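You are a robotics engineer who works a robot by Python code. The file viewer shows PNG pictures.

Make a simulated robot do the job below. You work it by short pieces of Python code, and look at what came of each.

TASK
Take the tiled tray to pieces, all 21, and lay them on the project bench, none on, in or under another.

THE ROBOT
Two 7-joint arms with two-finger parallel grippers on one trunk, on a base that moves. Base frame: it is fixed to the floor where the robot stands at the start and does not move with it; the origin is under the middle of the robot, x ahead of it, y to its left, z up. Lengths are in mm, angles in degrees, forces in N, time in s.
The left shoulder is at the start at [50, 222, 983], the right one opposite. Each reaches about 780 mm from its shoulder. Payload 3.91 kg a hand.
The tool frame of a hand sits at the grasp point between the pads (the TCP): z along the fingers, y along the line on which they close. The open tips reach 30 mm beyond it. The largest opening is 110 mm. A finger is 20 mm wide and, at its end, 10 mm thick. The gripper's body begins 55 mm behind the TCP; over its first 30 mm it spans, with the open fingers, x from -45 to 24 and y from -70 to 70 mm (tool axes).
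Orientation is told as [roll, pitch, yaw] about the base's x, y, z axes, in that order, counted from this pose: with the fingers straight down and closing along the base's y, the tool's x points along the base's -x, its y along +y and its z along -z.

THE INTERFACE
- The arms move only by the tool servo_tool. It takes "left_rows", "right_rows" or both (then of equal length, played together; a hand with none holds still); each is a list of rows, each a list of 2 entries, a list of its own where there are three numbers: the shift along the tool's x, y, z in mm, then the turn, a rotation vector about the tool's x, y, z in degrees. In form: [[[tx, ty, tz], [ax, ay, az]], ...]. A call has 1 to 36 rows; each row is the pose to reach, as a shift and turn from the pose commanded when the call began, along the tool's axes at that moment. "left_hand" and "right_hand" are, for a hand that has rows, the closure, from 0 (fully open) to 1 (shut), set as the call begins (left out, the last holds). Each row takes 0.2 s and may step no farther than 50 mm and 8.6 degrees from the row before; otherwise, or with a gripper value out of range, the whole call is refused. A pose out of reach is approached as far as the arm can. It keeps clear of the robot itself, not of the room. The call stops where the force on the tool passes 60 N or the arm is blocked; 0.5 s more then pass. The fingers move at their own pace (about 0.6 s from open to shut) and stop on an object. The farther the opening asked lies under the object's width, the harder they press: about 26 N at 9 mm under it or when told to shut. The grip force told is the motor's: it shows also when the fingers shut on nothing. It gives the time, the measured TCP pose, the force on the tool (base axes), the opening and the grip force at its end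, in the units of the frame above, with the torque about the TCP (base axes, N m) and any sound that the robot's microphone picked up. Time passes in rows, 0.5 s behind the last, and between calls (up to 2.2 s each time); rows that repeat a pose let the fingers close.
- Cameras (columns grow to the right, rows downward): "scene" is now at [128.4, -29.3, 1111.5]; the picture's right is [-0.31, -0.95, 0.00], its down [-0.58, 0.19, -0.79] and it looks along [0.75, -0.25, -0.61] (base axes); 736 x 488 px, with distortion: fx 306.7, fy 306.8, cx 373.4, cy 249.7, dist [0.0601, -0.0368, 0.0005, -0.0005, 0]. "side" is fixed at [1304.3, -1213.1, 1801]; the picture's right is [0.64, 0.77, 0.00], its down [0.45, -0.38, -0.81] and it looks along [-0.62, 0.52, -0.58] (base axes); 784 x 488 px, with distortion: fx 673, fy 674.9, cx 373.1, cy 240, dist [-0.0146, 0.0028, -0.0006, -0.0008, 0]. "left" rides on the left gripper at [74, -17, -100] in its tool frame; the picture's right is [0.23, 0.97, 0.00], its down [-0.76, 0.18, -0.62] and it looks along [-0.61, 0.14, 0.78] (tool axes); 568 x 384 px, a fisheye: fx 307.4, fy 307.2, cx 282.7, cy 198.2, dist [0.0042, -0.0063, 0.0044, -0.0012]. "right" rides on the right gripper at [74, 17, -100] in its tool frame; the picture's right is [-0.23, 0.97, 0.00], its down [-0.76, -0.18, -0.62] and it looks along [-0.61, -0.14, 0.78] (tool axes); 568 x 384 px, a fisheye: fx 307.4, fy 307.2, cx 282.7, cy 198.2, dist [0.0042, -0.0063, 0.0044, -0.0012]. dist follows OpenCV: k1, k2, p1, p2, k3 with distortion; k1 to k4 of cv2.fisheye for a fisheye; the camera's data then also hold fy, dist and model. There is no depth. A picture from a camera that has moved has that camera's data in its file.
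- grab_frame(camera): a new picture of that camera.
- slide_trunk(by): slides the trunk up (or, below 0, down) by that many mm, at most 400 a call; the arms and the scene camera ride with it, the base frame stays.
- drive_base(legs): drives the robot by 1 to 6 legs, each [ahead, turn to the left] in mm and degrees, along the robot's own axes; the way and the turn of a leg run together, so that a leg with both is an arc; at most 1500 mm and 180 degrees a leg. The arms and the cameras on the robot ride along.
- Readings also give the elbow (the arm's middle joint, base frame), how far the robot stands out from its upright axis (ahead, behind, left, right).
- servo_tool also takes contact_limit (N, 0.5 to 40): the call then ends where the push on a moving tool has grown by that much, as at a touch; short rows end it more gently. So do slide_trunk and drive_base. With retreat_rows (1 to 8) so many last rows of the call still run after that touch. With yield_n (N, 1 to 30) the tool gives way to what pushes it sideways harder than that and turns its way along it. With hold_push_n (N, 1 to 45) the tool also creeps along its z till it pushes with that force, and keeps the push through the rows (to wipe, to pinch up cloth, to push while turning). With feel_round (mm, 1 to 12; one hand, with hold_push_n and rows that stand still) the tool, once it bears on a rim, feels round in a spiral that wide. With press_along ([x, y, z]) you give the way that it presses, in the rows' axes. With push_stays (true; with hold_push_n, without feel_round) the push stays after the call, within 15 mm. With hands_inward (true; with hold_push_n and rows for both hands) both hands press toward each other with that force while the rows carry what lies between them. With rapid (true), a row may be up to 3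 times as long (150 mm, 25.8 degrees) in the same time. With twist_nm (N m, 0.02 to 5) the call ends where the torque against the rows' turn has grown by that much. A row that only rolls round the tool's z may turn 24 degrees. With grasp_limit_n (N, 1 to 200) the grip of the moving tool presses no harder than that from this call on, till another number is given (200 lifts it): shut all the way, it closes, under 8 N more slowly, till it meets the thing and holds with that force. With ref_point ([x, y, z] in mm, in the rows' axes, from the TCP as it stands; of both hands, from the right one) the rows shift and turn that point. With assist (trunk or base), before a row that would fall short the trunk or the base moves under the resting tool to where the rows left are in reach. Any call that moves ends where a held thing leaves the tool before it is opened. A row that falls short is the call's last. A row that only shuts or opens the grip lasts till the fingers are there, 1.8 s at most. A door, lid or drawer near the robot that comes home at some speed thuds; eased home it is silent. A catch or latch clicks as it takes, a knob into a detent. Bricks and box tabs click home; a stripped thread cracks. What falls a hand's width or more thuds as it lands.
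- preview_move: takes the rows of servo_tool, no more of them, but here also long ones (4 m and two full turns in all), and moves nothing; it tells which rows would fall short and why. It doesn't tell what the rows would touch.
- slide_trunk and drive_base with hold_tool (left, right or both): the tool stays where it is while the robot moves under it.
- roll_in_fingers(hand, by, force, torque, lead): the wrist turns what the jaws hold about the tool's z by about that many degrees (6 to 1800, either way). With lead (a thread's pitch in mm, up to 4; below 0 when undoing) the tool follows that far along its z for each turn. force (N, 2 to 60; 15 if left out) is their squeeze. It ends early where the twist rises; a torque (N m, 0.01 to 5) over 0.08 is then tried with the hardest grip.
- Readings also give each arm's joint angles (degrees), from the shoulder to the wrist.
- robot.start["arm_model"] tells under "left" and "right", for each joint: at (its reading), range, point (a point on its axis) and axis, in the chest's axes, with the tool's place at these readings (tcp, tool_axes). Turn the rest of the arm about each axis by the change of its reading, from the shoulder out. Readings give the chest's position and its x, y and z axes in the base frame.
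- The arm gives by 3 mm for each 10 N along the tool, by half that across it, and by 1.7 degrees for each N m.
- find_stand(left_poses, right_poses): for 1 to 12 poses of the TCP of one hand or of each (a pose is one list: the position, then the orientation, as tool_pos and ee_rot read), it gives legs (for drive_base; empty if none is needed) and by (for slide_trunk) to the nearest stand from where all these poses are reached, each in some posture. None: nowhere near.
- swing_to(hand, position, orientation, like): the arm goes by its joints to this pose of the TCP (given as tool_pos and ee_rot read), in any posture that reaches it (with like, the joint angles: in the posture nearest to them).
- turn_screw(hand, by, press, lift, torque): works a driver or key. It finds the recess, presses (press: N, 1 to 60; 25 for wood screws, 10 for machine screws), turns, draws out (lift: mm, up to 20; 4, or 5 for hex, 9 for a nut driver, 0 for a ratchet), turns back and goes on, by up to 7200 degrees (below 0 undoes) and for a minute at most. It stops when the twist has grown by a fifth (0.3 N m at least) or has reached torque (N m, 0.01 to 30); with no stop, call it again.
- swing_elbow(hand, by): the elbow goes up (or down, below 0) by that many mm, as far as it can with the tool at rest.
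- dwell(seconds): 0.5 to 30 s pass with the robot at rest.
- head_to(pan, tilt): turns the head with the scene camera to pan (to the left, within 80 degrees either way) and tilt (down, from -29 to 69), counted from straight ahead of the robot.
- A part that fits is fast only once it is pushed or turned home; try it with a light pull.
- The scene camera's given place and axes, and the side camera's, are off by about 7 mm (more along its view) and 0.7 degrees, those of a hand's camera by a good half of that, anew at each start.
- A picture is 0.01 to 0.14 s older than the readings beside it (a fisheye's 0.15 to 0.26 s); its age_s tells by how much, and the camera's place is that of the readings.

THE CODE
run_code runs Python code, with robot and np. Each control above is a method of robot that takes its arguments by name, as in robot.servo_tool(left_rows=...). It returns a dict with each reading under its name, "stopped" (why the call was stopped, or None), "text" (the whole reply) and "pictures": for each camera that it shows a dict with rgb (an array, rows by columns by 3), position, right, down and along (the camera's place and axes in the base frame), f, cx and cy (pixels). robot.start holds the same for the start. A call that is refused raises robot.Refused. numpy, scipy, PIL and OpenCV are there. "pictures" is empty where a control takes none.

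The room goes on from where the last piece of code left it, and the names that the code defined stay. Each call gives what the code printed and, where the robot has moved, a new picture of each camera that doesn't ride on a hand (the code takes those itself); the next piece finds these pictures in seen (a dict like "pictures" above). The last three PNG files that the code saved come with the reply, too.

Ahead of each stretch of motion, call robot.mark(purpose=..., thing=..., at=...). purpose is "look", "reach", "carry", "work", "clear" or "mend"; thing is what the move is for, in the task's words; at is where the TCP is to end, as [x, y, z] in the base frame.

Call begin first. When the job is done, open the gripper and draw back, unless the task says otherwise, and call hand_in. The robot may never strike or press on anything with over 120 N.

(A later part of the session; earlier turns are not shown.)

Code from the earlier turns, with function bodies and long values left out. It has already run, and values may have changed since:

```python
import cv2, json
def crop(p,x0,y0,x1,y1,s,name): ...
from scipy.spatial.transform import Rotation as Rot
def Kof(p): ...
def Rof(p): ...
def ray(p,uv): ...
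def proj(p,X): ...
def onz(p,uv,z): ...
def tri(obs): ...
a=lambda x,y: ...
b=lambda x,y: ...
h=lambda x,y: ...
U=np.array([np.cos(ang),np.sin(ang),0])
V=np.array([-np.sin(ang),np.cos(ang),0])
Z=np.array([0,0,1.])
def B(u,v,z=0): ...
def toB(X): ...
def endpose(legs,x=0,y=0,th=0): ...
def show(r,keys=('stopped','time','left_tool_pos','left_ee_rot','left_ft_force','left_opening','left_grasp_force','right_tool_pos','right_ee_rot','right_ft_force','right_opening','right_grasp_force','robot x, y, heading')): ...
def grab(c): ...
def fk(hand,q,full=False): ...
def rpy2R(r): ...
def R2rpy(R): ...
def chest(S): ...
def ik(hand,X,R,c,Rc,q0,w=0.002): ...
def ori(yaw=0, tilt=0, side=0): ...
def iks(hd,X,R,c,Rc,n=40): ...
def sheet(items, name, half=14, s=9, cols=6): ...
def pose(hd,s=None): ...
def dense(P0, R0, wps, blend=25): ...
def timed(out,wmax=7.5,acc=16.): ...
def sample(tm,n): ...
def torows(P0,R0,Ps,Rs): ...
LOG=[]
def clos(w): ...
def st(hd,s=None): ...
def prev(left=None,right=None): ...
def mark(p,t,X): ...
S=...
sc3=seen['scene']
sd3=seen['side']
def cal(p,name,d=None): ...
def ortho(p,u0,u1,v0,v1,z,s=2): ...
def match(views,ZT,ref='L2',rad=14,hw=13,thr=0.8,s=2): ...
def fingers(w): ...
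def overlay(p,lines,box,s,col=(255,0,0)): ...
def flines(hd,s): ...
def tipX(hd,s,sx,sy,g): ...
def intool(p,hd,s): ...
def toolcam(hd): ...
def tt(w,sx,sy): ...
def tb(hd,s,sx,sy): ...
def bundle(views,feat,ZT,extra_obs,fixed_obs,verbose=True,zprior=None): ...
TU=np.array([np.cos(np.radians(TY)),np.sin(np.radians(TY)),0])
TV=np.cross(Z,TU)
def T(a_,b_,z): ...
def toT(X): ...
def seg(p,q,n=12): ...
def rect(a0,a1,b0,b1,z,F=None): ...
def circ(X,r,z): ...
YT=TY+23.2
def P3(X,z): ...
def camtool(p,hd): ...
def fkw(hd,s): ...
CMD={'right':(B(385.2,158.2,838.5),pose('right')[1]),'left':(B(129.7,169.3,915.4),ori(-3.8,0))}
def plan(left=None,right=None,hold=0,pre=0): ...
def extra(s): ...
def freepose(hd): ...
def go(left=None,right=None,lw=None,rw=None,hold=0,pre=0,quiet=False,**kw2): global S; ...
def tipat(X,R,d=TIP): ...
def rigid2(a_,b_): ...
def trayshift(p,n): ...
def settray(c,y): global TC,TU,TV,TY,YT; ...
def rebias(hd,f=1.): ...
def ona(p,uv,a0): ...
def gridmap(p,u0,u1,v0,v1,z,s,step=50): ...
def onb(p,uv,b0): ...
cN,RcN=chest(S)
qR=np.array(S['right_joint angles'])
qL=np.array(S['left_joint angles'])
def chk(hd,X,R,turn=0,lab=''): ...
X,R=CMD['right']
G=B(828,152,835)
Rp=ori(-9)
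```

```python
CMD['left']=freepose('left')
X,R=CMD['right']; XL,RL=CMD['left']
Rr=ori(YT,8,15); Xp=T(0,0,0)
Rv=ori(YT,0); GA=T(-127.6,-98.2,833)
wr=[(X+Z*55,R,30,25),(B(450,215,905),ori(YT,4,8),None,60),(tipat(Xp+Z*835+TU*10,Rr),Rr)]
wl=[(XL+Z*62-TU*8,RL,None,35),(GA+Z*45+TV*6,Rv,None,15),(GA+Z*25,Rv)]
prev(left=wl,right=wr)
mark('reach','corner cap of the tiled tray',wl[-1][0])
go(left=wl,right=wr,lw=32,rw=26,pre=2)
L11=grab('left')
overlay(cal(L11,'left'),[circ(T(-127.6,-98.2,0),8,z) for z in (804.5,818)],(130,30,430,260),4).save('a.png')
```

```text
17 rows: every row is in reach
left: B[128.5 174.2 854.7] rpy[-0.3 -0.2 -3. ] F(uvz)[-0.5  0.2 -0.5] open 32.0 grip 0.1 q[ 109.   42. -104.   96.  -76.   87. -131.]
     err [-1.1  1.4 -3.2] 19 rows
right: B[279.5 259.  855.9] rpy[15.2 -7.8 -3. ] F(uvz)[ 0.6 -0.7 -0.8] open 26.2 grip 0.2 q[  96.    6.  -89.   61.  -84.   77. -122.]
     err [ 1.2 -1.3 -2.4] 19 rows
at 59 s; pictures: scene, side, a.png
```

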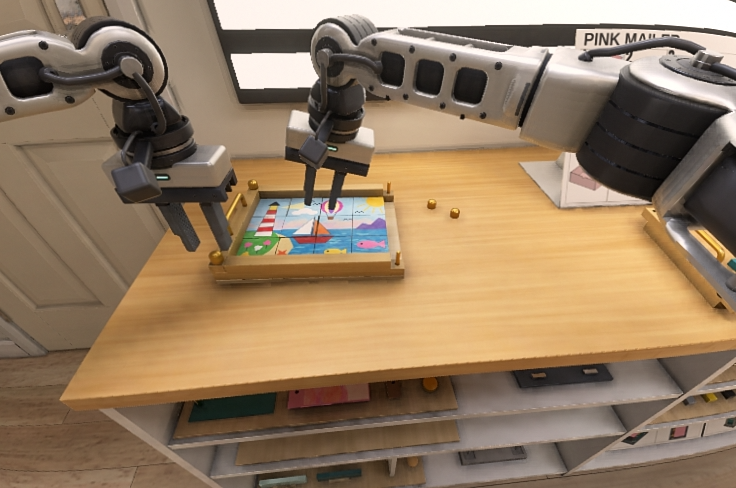

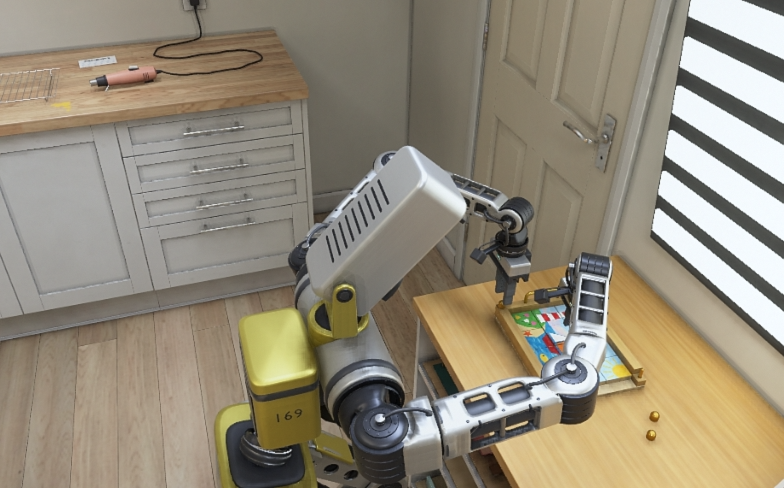

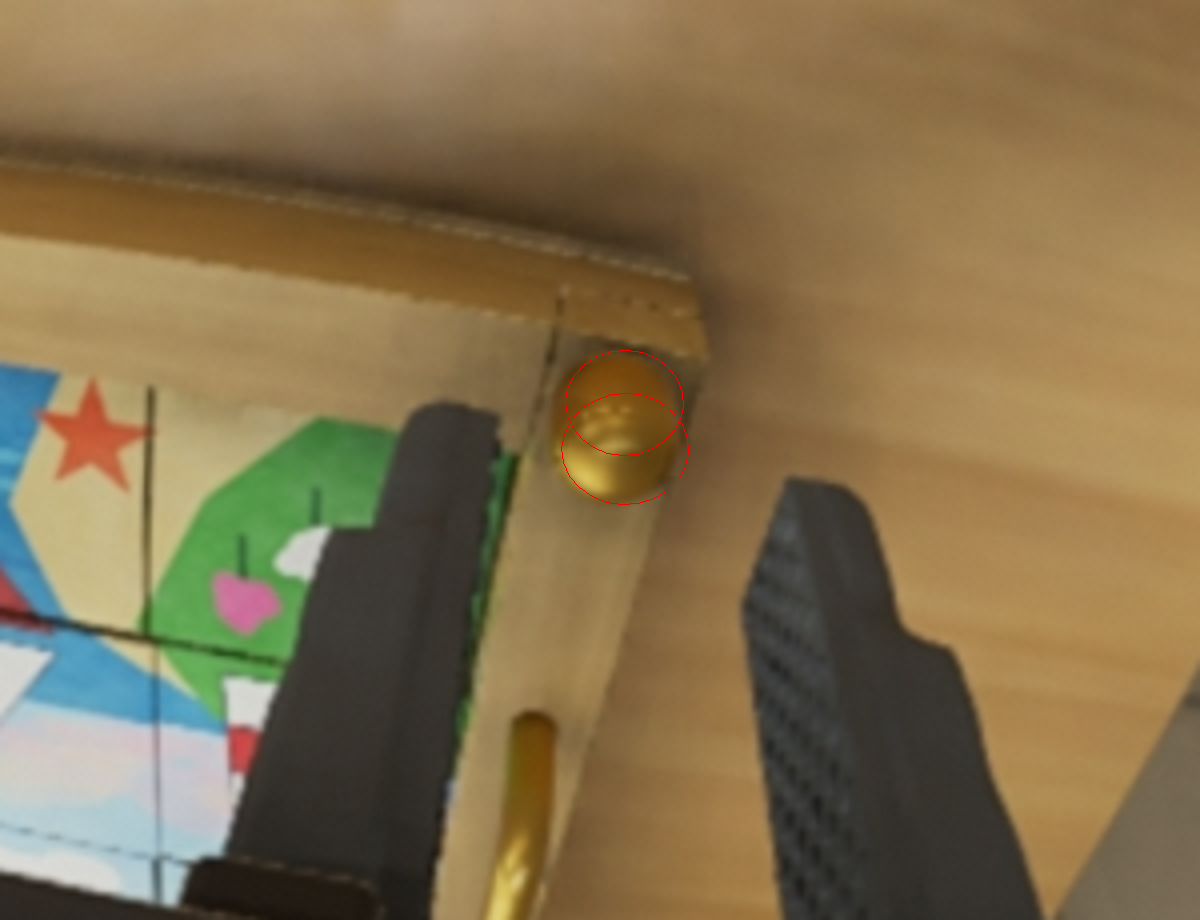

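```python
rebias('left',1.); rebias('right',0.5)
GA=T(-126.8,-98.2,833)
mark('reach','corner cap of the tiled tray',GA)
go(left=[(GA,Rv,12)],right=[(tipat(Xp+Z*798,Rr),Rr,25,0),(tipat(Xp+Z*787,Rr),Rr,5)],rw=0)
mark('work','corner cap of the tiled tray',GA+Z*28)
go(left=[(GA,Rv)],lw=0)
ZG=pose('left')[0][2]
st('right')
if 14<S['left_opening']<18 and S['right_ft_force'][2]>3:
    go(left=[(GA+Z*8,Rv,4,0),(GA+Z*28,Rv,14)])
    st('right')
crop(grab('left'),130,30,430,260,4,'a.png')
```

```text
left: B[131.6 173.5 832.4] rpy[-0.3 -0.2 -3. ] F(uvz)[-0.3 -0.5  0.5] open 32.0 grip 0.1 q[ 106.   42. -105.   97.  -79.   84. -130.]
     err [ 1.2  0.8 -0.8] 5 rows
right: B[268.6 262.4 814.8] rpy[15.3 -7.9 -2.9] F(uvz)[ 0.7 -0.3  6.9] open 0.1 grip 19.8 q[  92.    4.  -91.   60.  -87.   73. -123.]
     err [0.1 1.7 2.3] 5 rows
left: B[129.2 171.4 832.6] rpy[ 0.   0.3 -3. ] F(uvz)[-2.4  1.5  1.2] open 15.9 grip 25.7 q[ 106.   42. -105.   97.  -78.   85. -130.]
     err [-0.9 -1.6 -0.8] 1 rows
right: B[268.7 262.4 814.8] rpy[15.3 -7.9 -2.9] F(uvz)[ 0.8 -1.6  7. ] open 0.1 grip 19.7 q[  92.    4.  -91.   60.  -87.   73. -123.]
  !! None {'heard': 'pop'}
left: B[131.  172.9 861.2] rpy[-0.1  0.2 -3. ] F(uvz)[-0.2  1.   0.2] open 15.9 grip 26.4 q[ 109.   42. -104.   96.  -76.   88. -131.]
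     err [ 0.5 -0.   0.1] 4 rows
right: B[268.6 262.4 814.8] rpy[15.3 -7.9 -2.9] F(uvz)[-0.3 -0.2  7.4] open 0.1 grip 20.1 q[  92.    4.  -91.   60.  -87.   73. -123.]
at 62 s; pictures: scene, side, a.png
```

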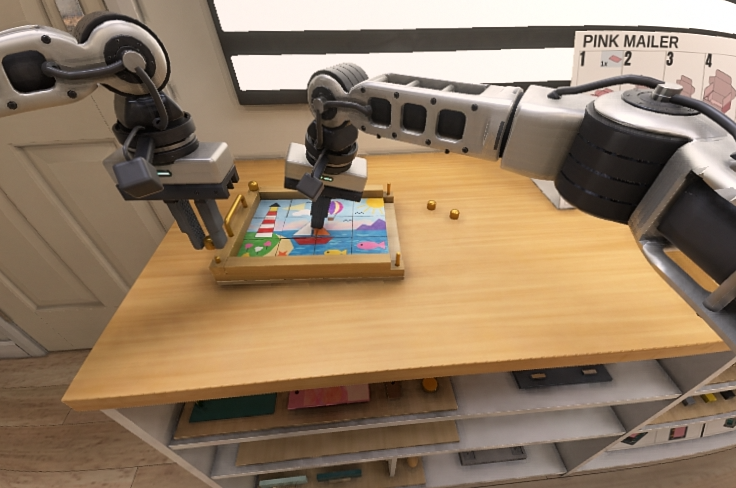

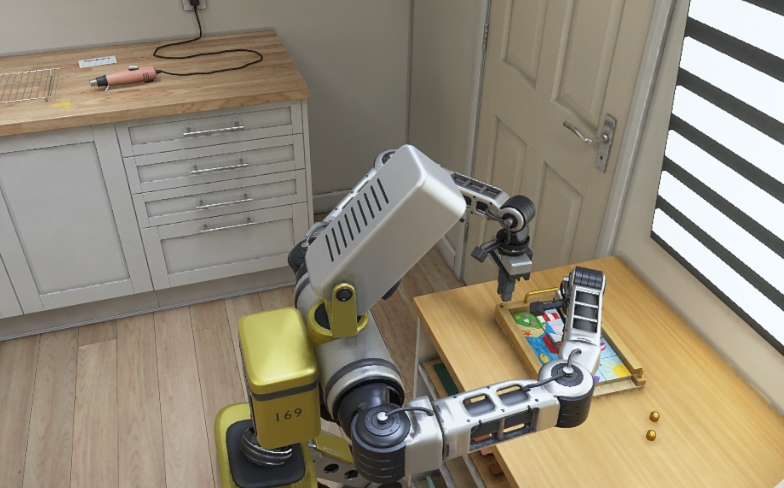

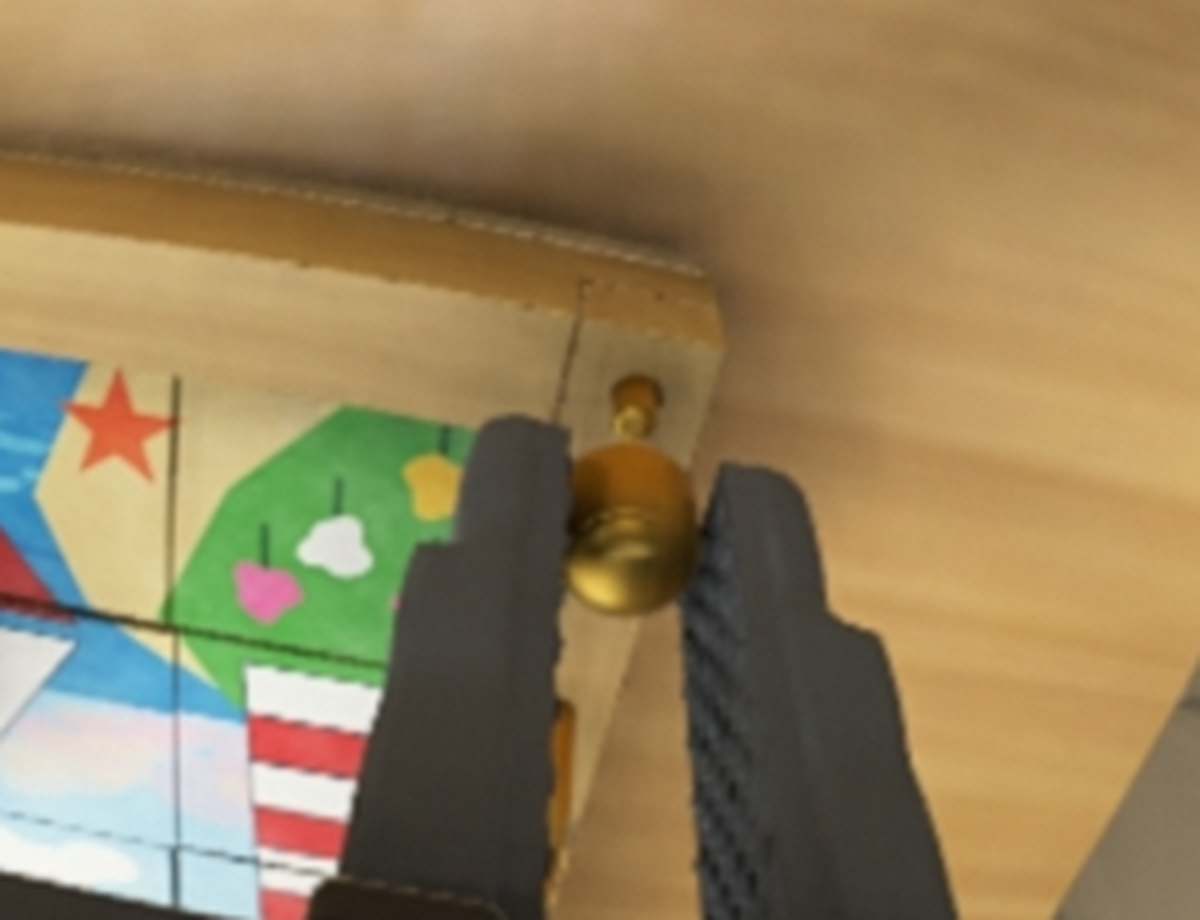

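```python
X,R=CMD['left']; G=B(55,70,792.2)
mark('carry','corner cap of the tiled tray',G)
go(left=[(B(85,110,862),R,None,35),(G+Z*22,R,None,15),(G,R,9)],hold=1)
assert abs(pose('left')[0][2]-792.4)<2.5
Rd=ori(YT,26); GB=tipat(T(-127.2,98.2,814.5),Rd,20.3)
X,R=CMD['left']
w=[(X+Z*75+V*10,R,34,40),(GB+Z*62-TV*25-TU*15,Rd,None,35),(GB+Z*22-TV*4,Rd,25,8),(GB,Rd,12)]
prev(left=w)
mark('reach','corner cap of the tiled tray',GB)
go(left=w,lw=32,pre=2)
L12=grab('left')
overlay(cal(L12,'left'),[circ(T(-127.6,98.2,0),8,z) for z in (804.5,818)],(130,30,430,260),4).save('a.png')
```

```text
left: B[ 54.7  70.1 792.1] rpy[-0.1  0.2 -3.1] F(uvz)[1.  0.5 2.3] open 15.9 grip 26.0 q[ 108.   67. -111.  123.  -86.   82. -128.]
     err [-0.4  0.  -0.8] 8 rows
13 rows: every row is in reach
left: B[136.3 363.3 831.1] rpy[  0.  -26.   -2.8] F(uvz)[-0.2  0.6  0.9] open 32.4 grip 0.1 q[  99.   26. -104.   62.  -93.   63. -144.]
     err [-3.   3.2 -1.9] 15 rows
at 67 s; pictures: scene, side, a.png
```

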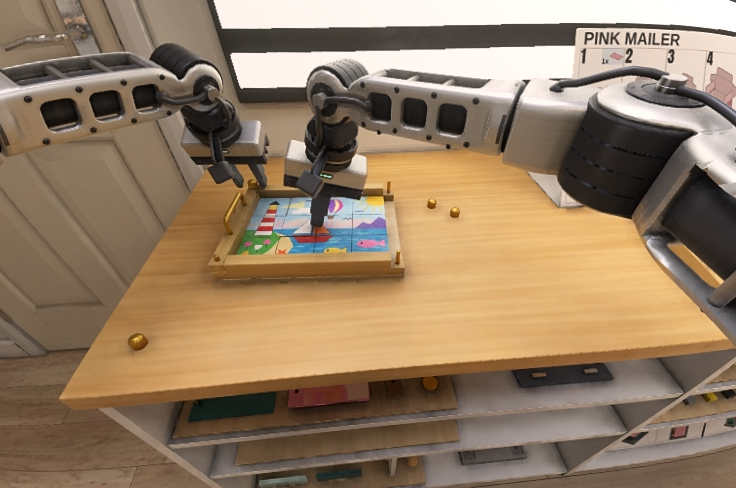

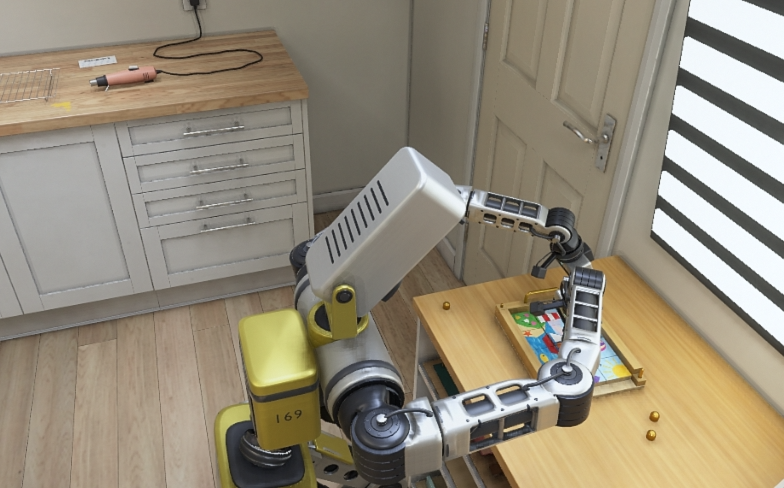

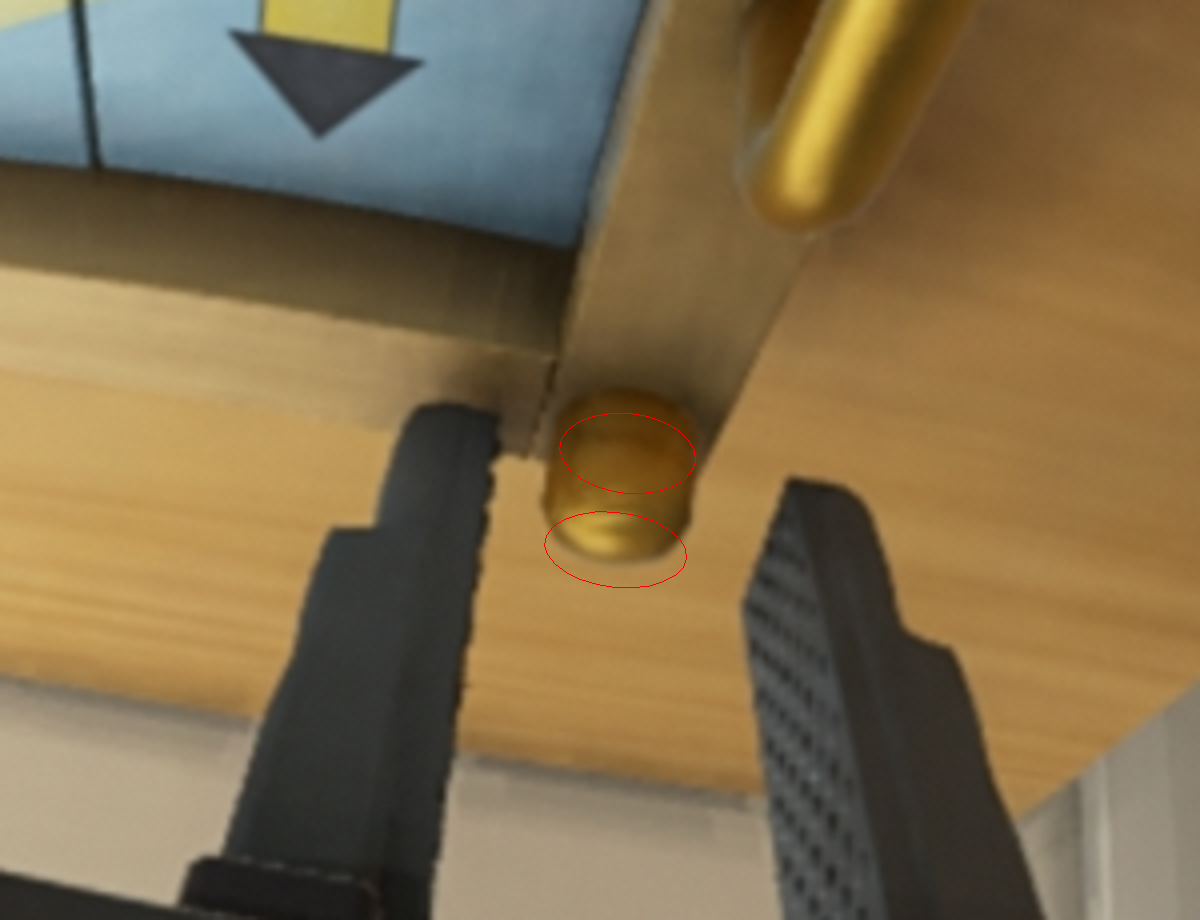

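```python
X,R=CMD['left']; G=X-TV*3
mark('work','corner cap of the tiled tray',G+Z*28)
go(left=[(G,R,10)],lw=0,hold=1)
ZG=pose('left')[0][2]
if 14<S['left_opening']<18 and S['right_ft_force'][2]>3:
    go(left=[(G+Z*8,R,4,0),(G+Z*28,R,14)])
    st('right')
crop(grab('left'),130,30,430,260,4,'a.png')
```

```text
left: B[137.9 359.3 831.8] rpy[ -0.1 -26.3  -3. ] F(uvz)[ 2.8  3.4 -0.5] open 16.0 grip 26.7 q[  99.   27. -104.   63.  -93.   63. -143.]
     err [-1.7  1.6 -0.6] 2 rows
  !! None {'heard': 'pop'}
left: B[138.6 357.2 858.9] rpy[  0.  -26.1  -3. ] F(uvz)[0.5 0.  0.1] open 16.0 grip 26.0 q[ 102.   27. -103.   63.  -92.   66. -144.]
     err [-0.7  0.1 -1.9] 4 rows
right: B[267.7 261.6 815.3] rpy[15.4 -7.8 -2.9] F(uvz)[ 0.4 -1.5  6.6] open 0.1 grip 19.9 q[  93.    4.  -92.   60.  -85.   72. -123.]
at 70 s; pictures: scene, side, a.png
```

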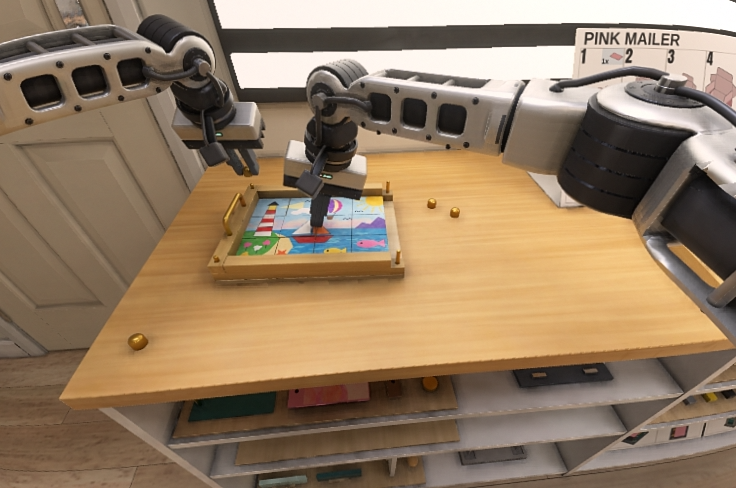

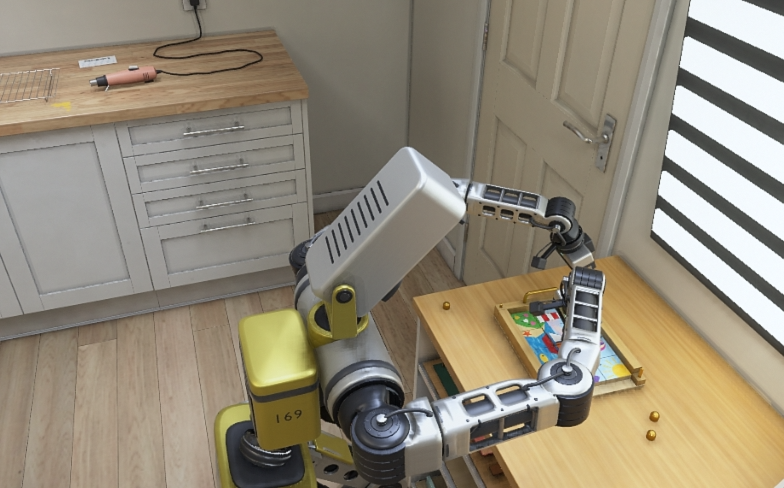

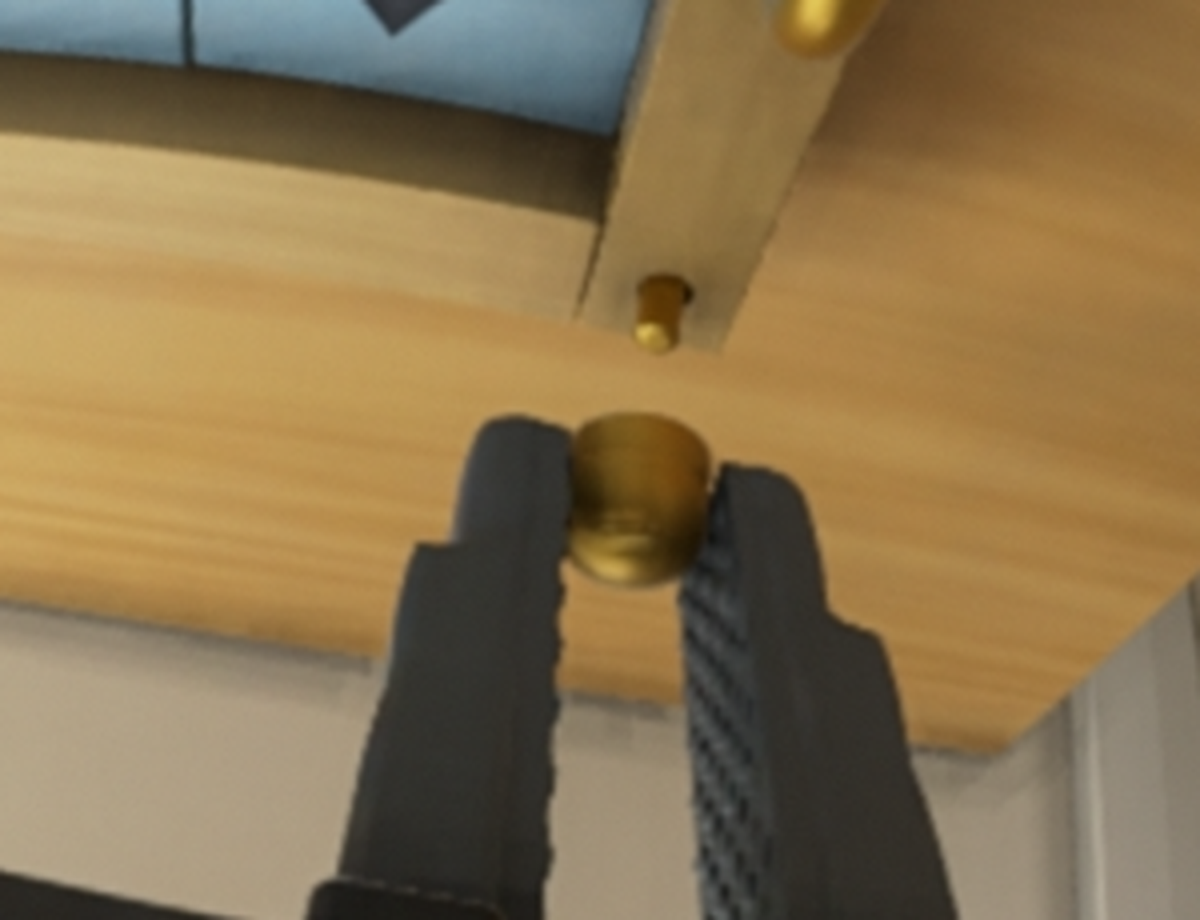

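```python
X,R=CMD['left']; G=B(55,108,792.6)
mark('carry','corner cap of the tiled tray',G)
go(left=[(B(70,330,868),R,None,45),(G+Z*30+V*12,R,None,20),(G,R,9)],hold=1)
assert abs(pose('left')[0][2]-792.4)<2.5
c1,y1=trayshift(grab('scene'),'scene')
X,R=CMD['left']; Rv=ori(YT,0); G=T(-127.6,-1,845)
w=[(X+Z*70+V*5,R,32,30),(G+Z*42-TU*6,Rv,None,18),(G,Rv,16)]
mark('reach','end rail of the tiled tray',G)
go(left=w,lw=30,pre=2)
L13=grab('left')
overlay(cal(L13,'left'),[seg(T(-127.6,-35,832),T(-127.6,35,832)),T(-127.6,-98.2,804.5),T(-127.6,98.2,804.5),rect(-137.2,137.2,-107.7,107.7,804.5)],(100,0,500,290),3).save('a.png')
```

```text
!! stopped in row 9 (left hand): the held thing left the tool; the commanded pose is now the measured one {'heard': 'thud, thud', 'stopped in row 9 (left hand)': 'the held thing left the tool; the commanded pose is now the measured one'}
  (aim reset)
left: B[ 57.2 160.2 832.3] rpy[  0.1 -26.5  -3. ] F(uvz)[-0.7  0.4  0.2] open 0.1 grip 19.8 q[ 108.   67. -107.  122. -106.   70. -125.]
     err [ 2.3 52.1 39.7] 12 rows
Traceback (most recent call last):
  File "code41", line 5, in <module>
    assert abs(pose('left')[0][2]-792.4)<2.5
           ^^^^^^^^^^^^^^^^^^^^^^^^^^^^^^^^^
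AssertionError
at 72 s; pictures: scene, side
```

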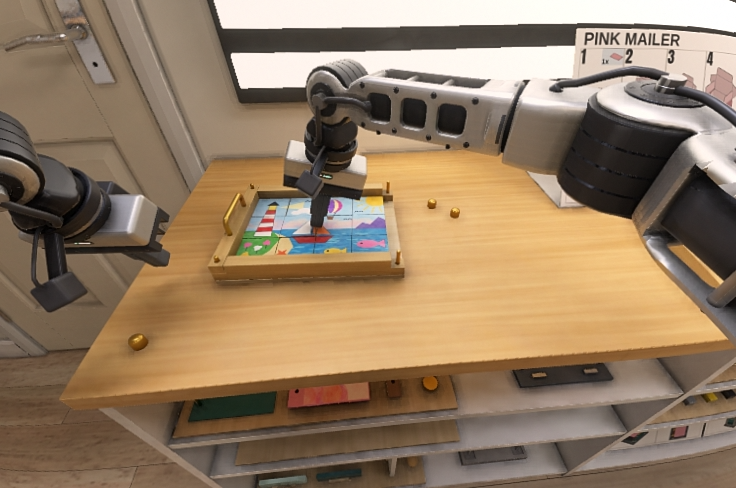

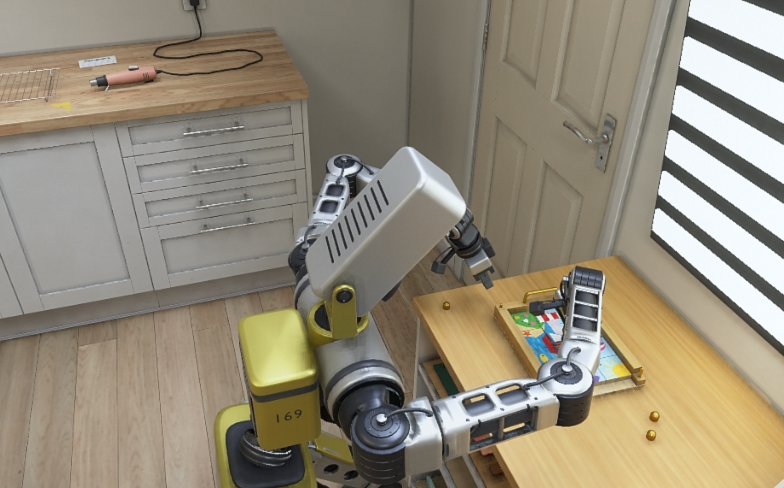

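```python
L13=grab('left'); R13=grab('right'); sc13=grab('scene'); sd13=grab('side')
crop(L13,0,0,568,384,2,'a.png'); crop(sc13,0,130,300,488,3.5,'b.png'); crop(sd13,280,180,640,488,4,'c.png')
```

```text
at 73 s; pictures: a.png, b.png, c.png
```

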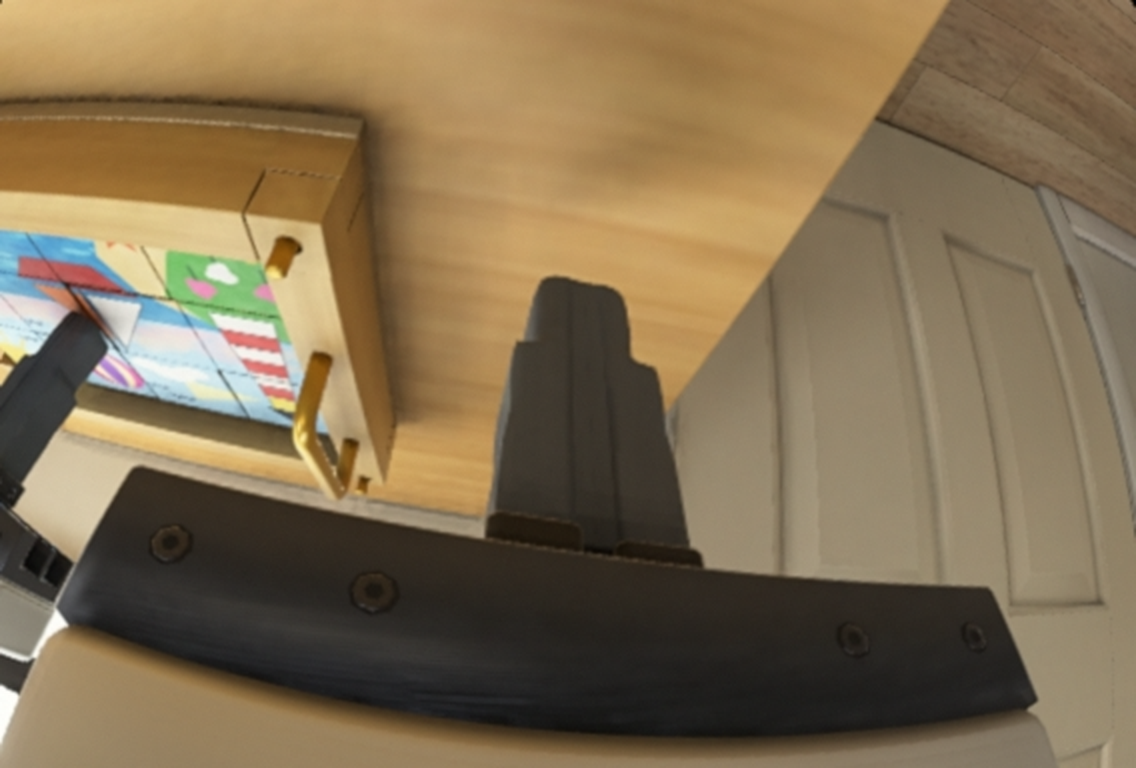

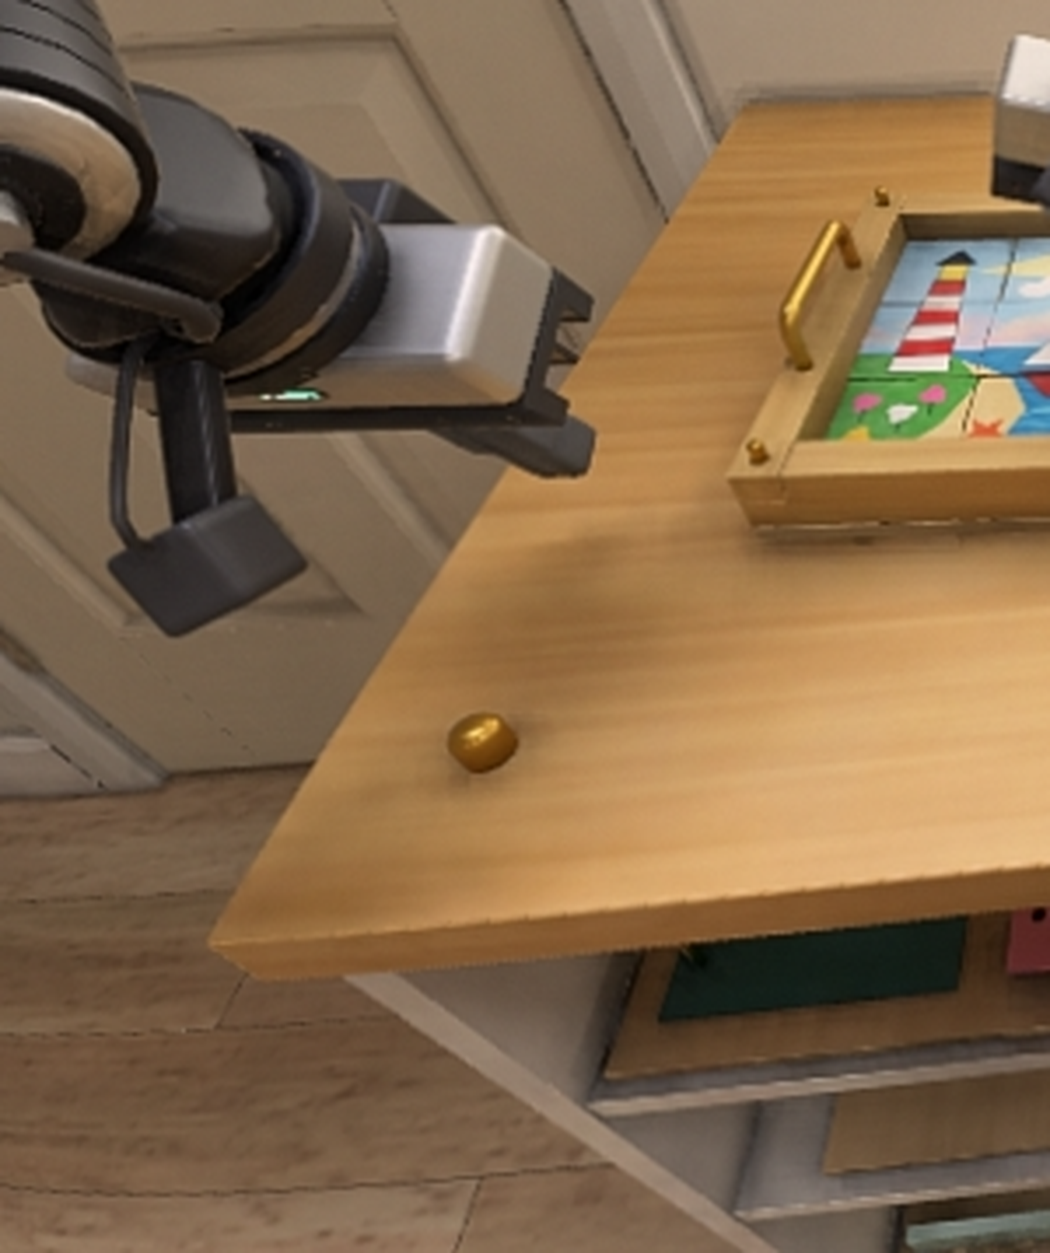

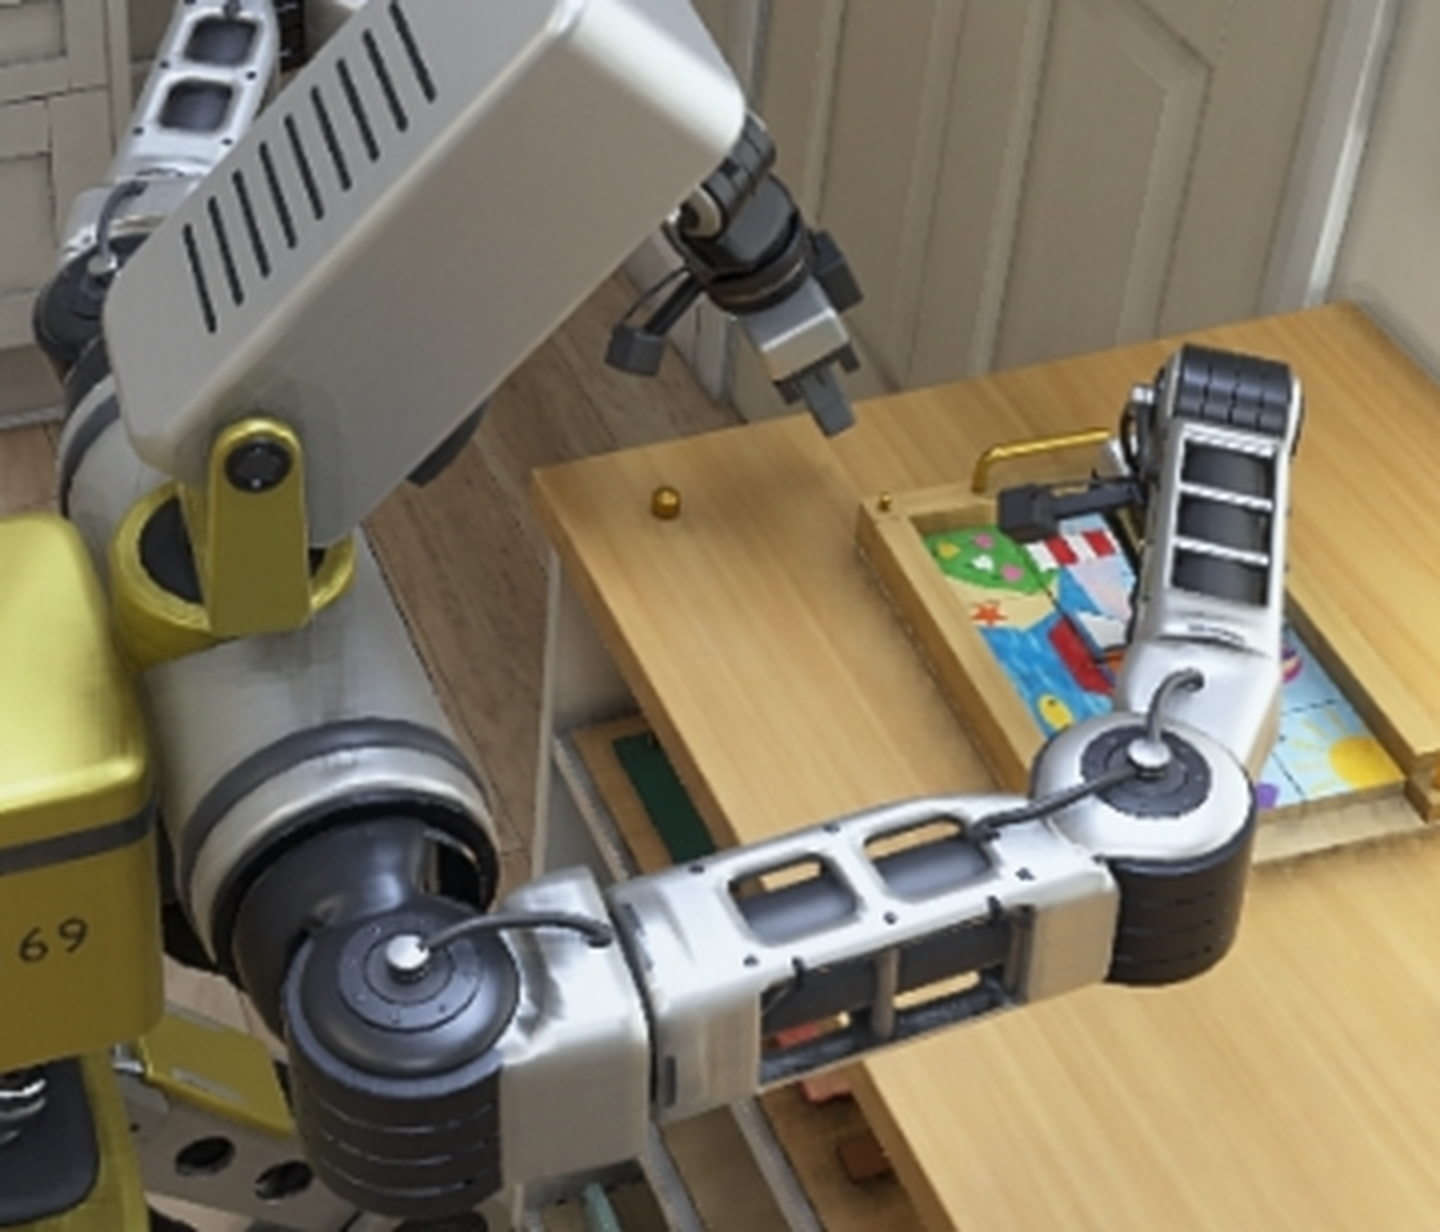

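```python
prevS=LOG[-2]['pictures']; print(prevS.keys())
def dif(a_,b_):
    A_=cv2.GaussianBlur(a_['rgb'].astype(np.float32),(0,0),1);B_=cv2.GaussianBlur(b_['rgb'].astype(np.float32),(0,0),1)
    B_*=np.median(A_,axis=(0,1))/np.median(B_,axis=(0,1))
    return np.clip(np.abs(A_-B_)*6,0,255).astype(np.uint8)
crop(dif(sd13,sd3),0,0,784,488,2,'a.png'); crop(dif(sc13,sc3),0,0,736,488,2,'b.png')
crop(R13,0,0,568,384,2,'c.png')
```

```text
dict_keys([])
at 73 s; pictures: a.png, b.png, c.png
```

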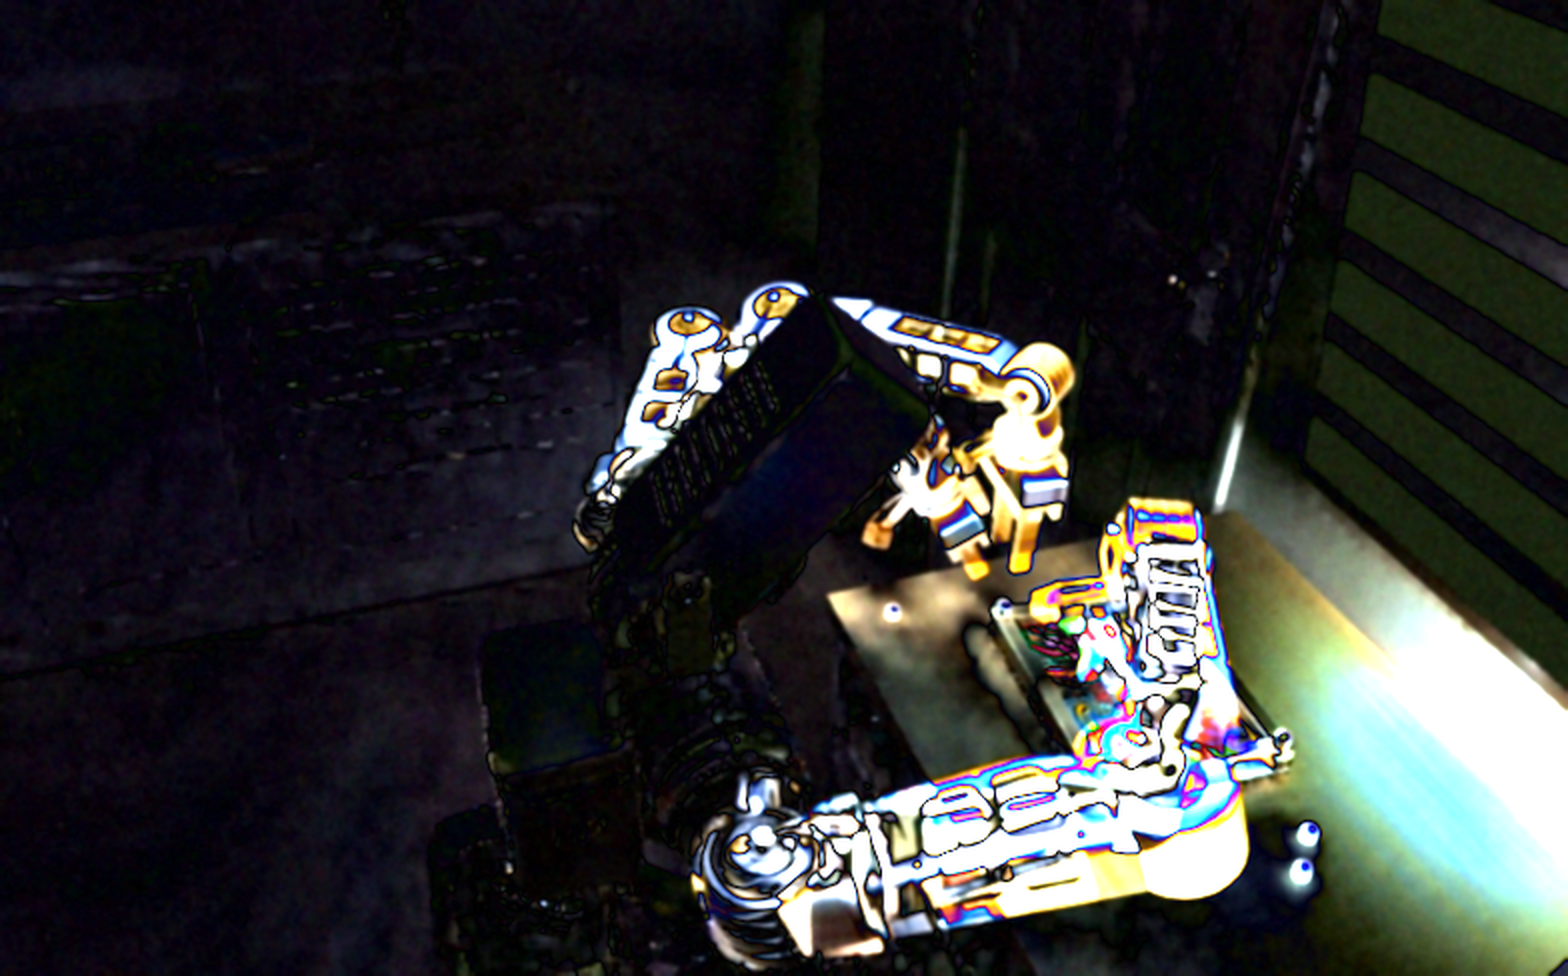

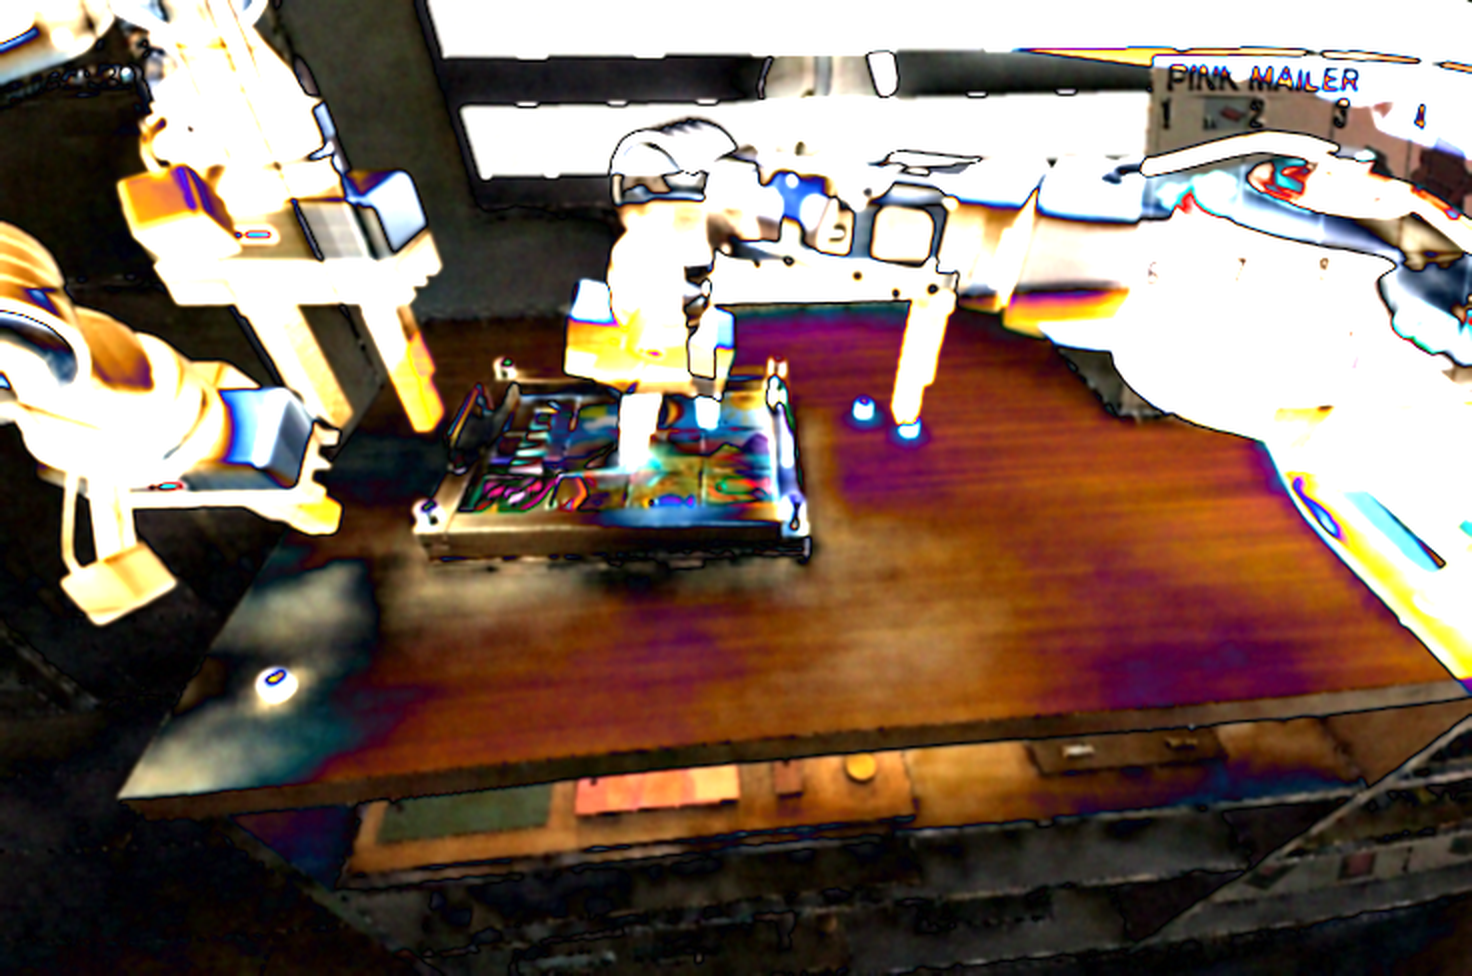

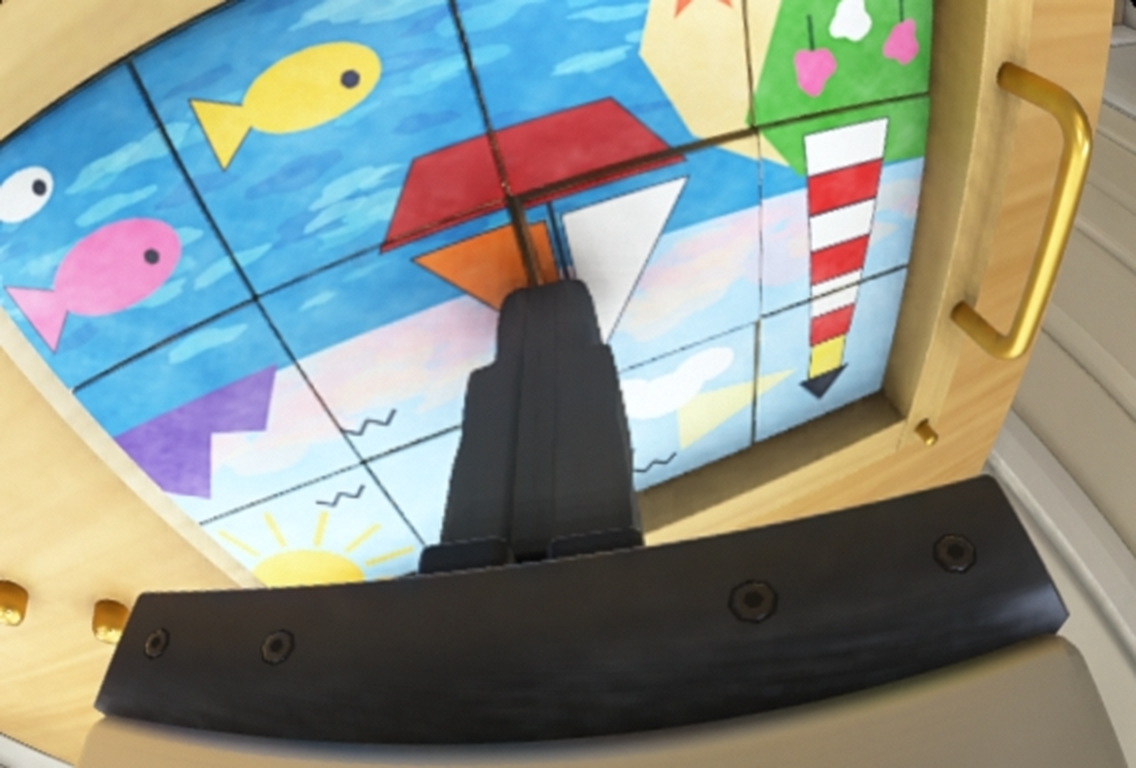

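```python
c1,y1=trayshift(sc13,'scene'); trayshift(R13,'right'); trayshift(sd13,'side')
X,R=CMD['left']; Rv=ori(YT,0); G=T(-127.6,-1,845)
w=[(X+Z*50+V*20,ori(YT,18),None,30),(G+Z*45-TU*6,Rv,None,18),(G,Rv,14)]
mark('reach','end rail of the tiled tray',G)
go(left=w,lw=30)
L14=grab('left')
overlay(cal(L14,'left'),[seg(T(-127.6,-35,832),T(-127.6,35,832)),T(-127.6,-98.2,804.5),T(-127.6,98.2,804.5),rect(-137.2,137.2,-107.7,107.7,804.5)],(0,0,568,384),2.5).save('a.png')
```

```text
scene 13 shift uv [0.5 0.8] rot 1.27 res 0.71
right 14 shift uv [ 1.7 -1.2] rot 1.17 res 0.91
side 6 shift uv [ 0.7 -0.2] rot 0.82 res 1.2
left: B[134.8 271.9 843.6] rpy[-0.1  0.1 -2.8] F(uvz)[0.4 0.7 0.4] open 30.0 grip 0.1 q[ 102.   27. -103.   64.  -77.   88. -147.]
     err [ 0.3  1.9 -1.5] 8 rows
at 75 s; pictures: scene, side, a.png
```

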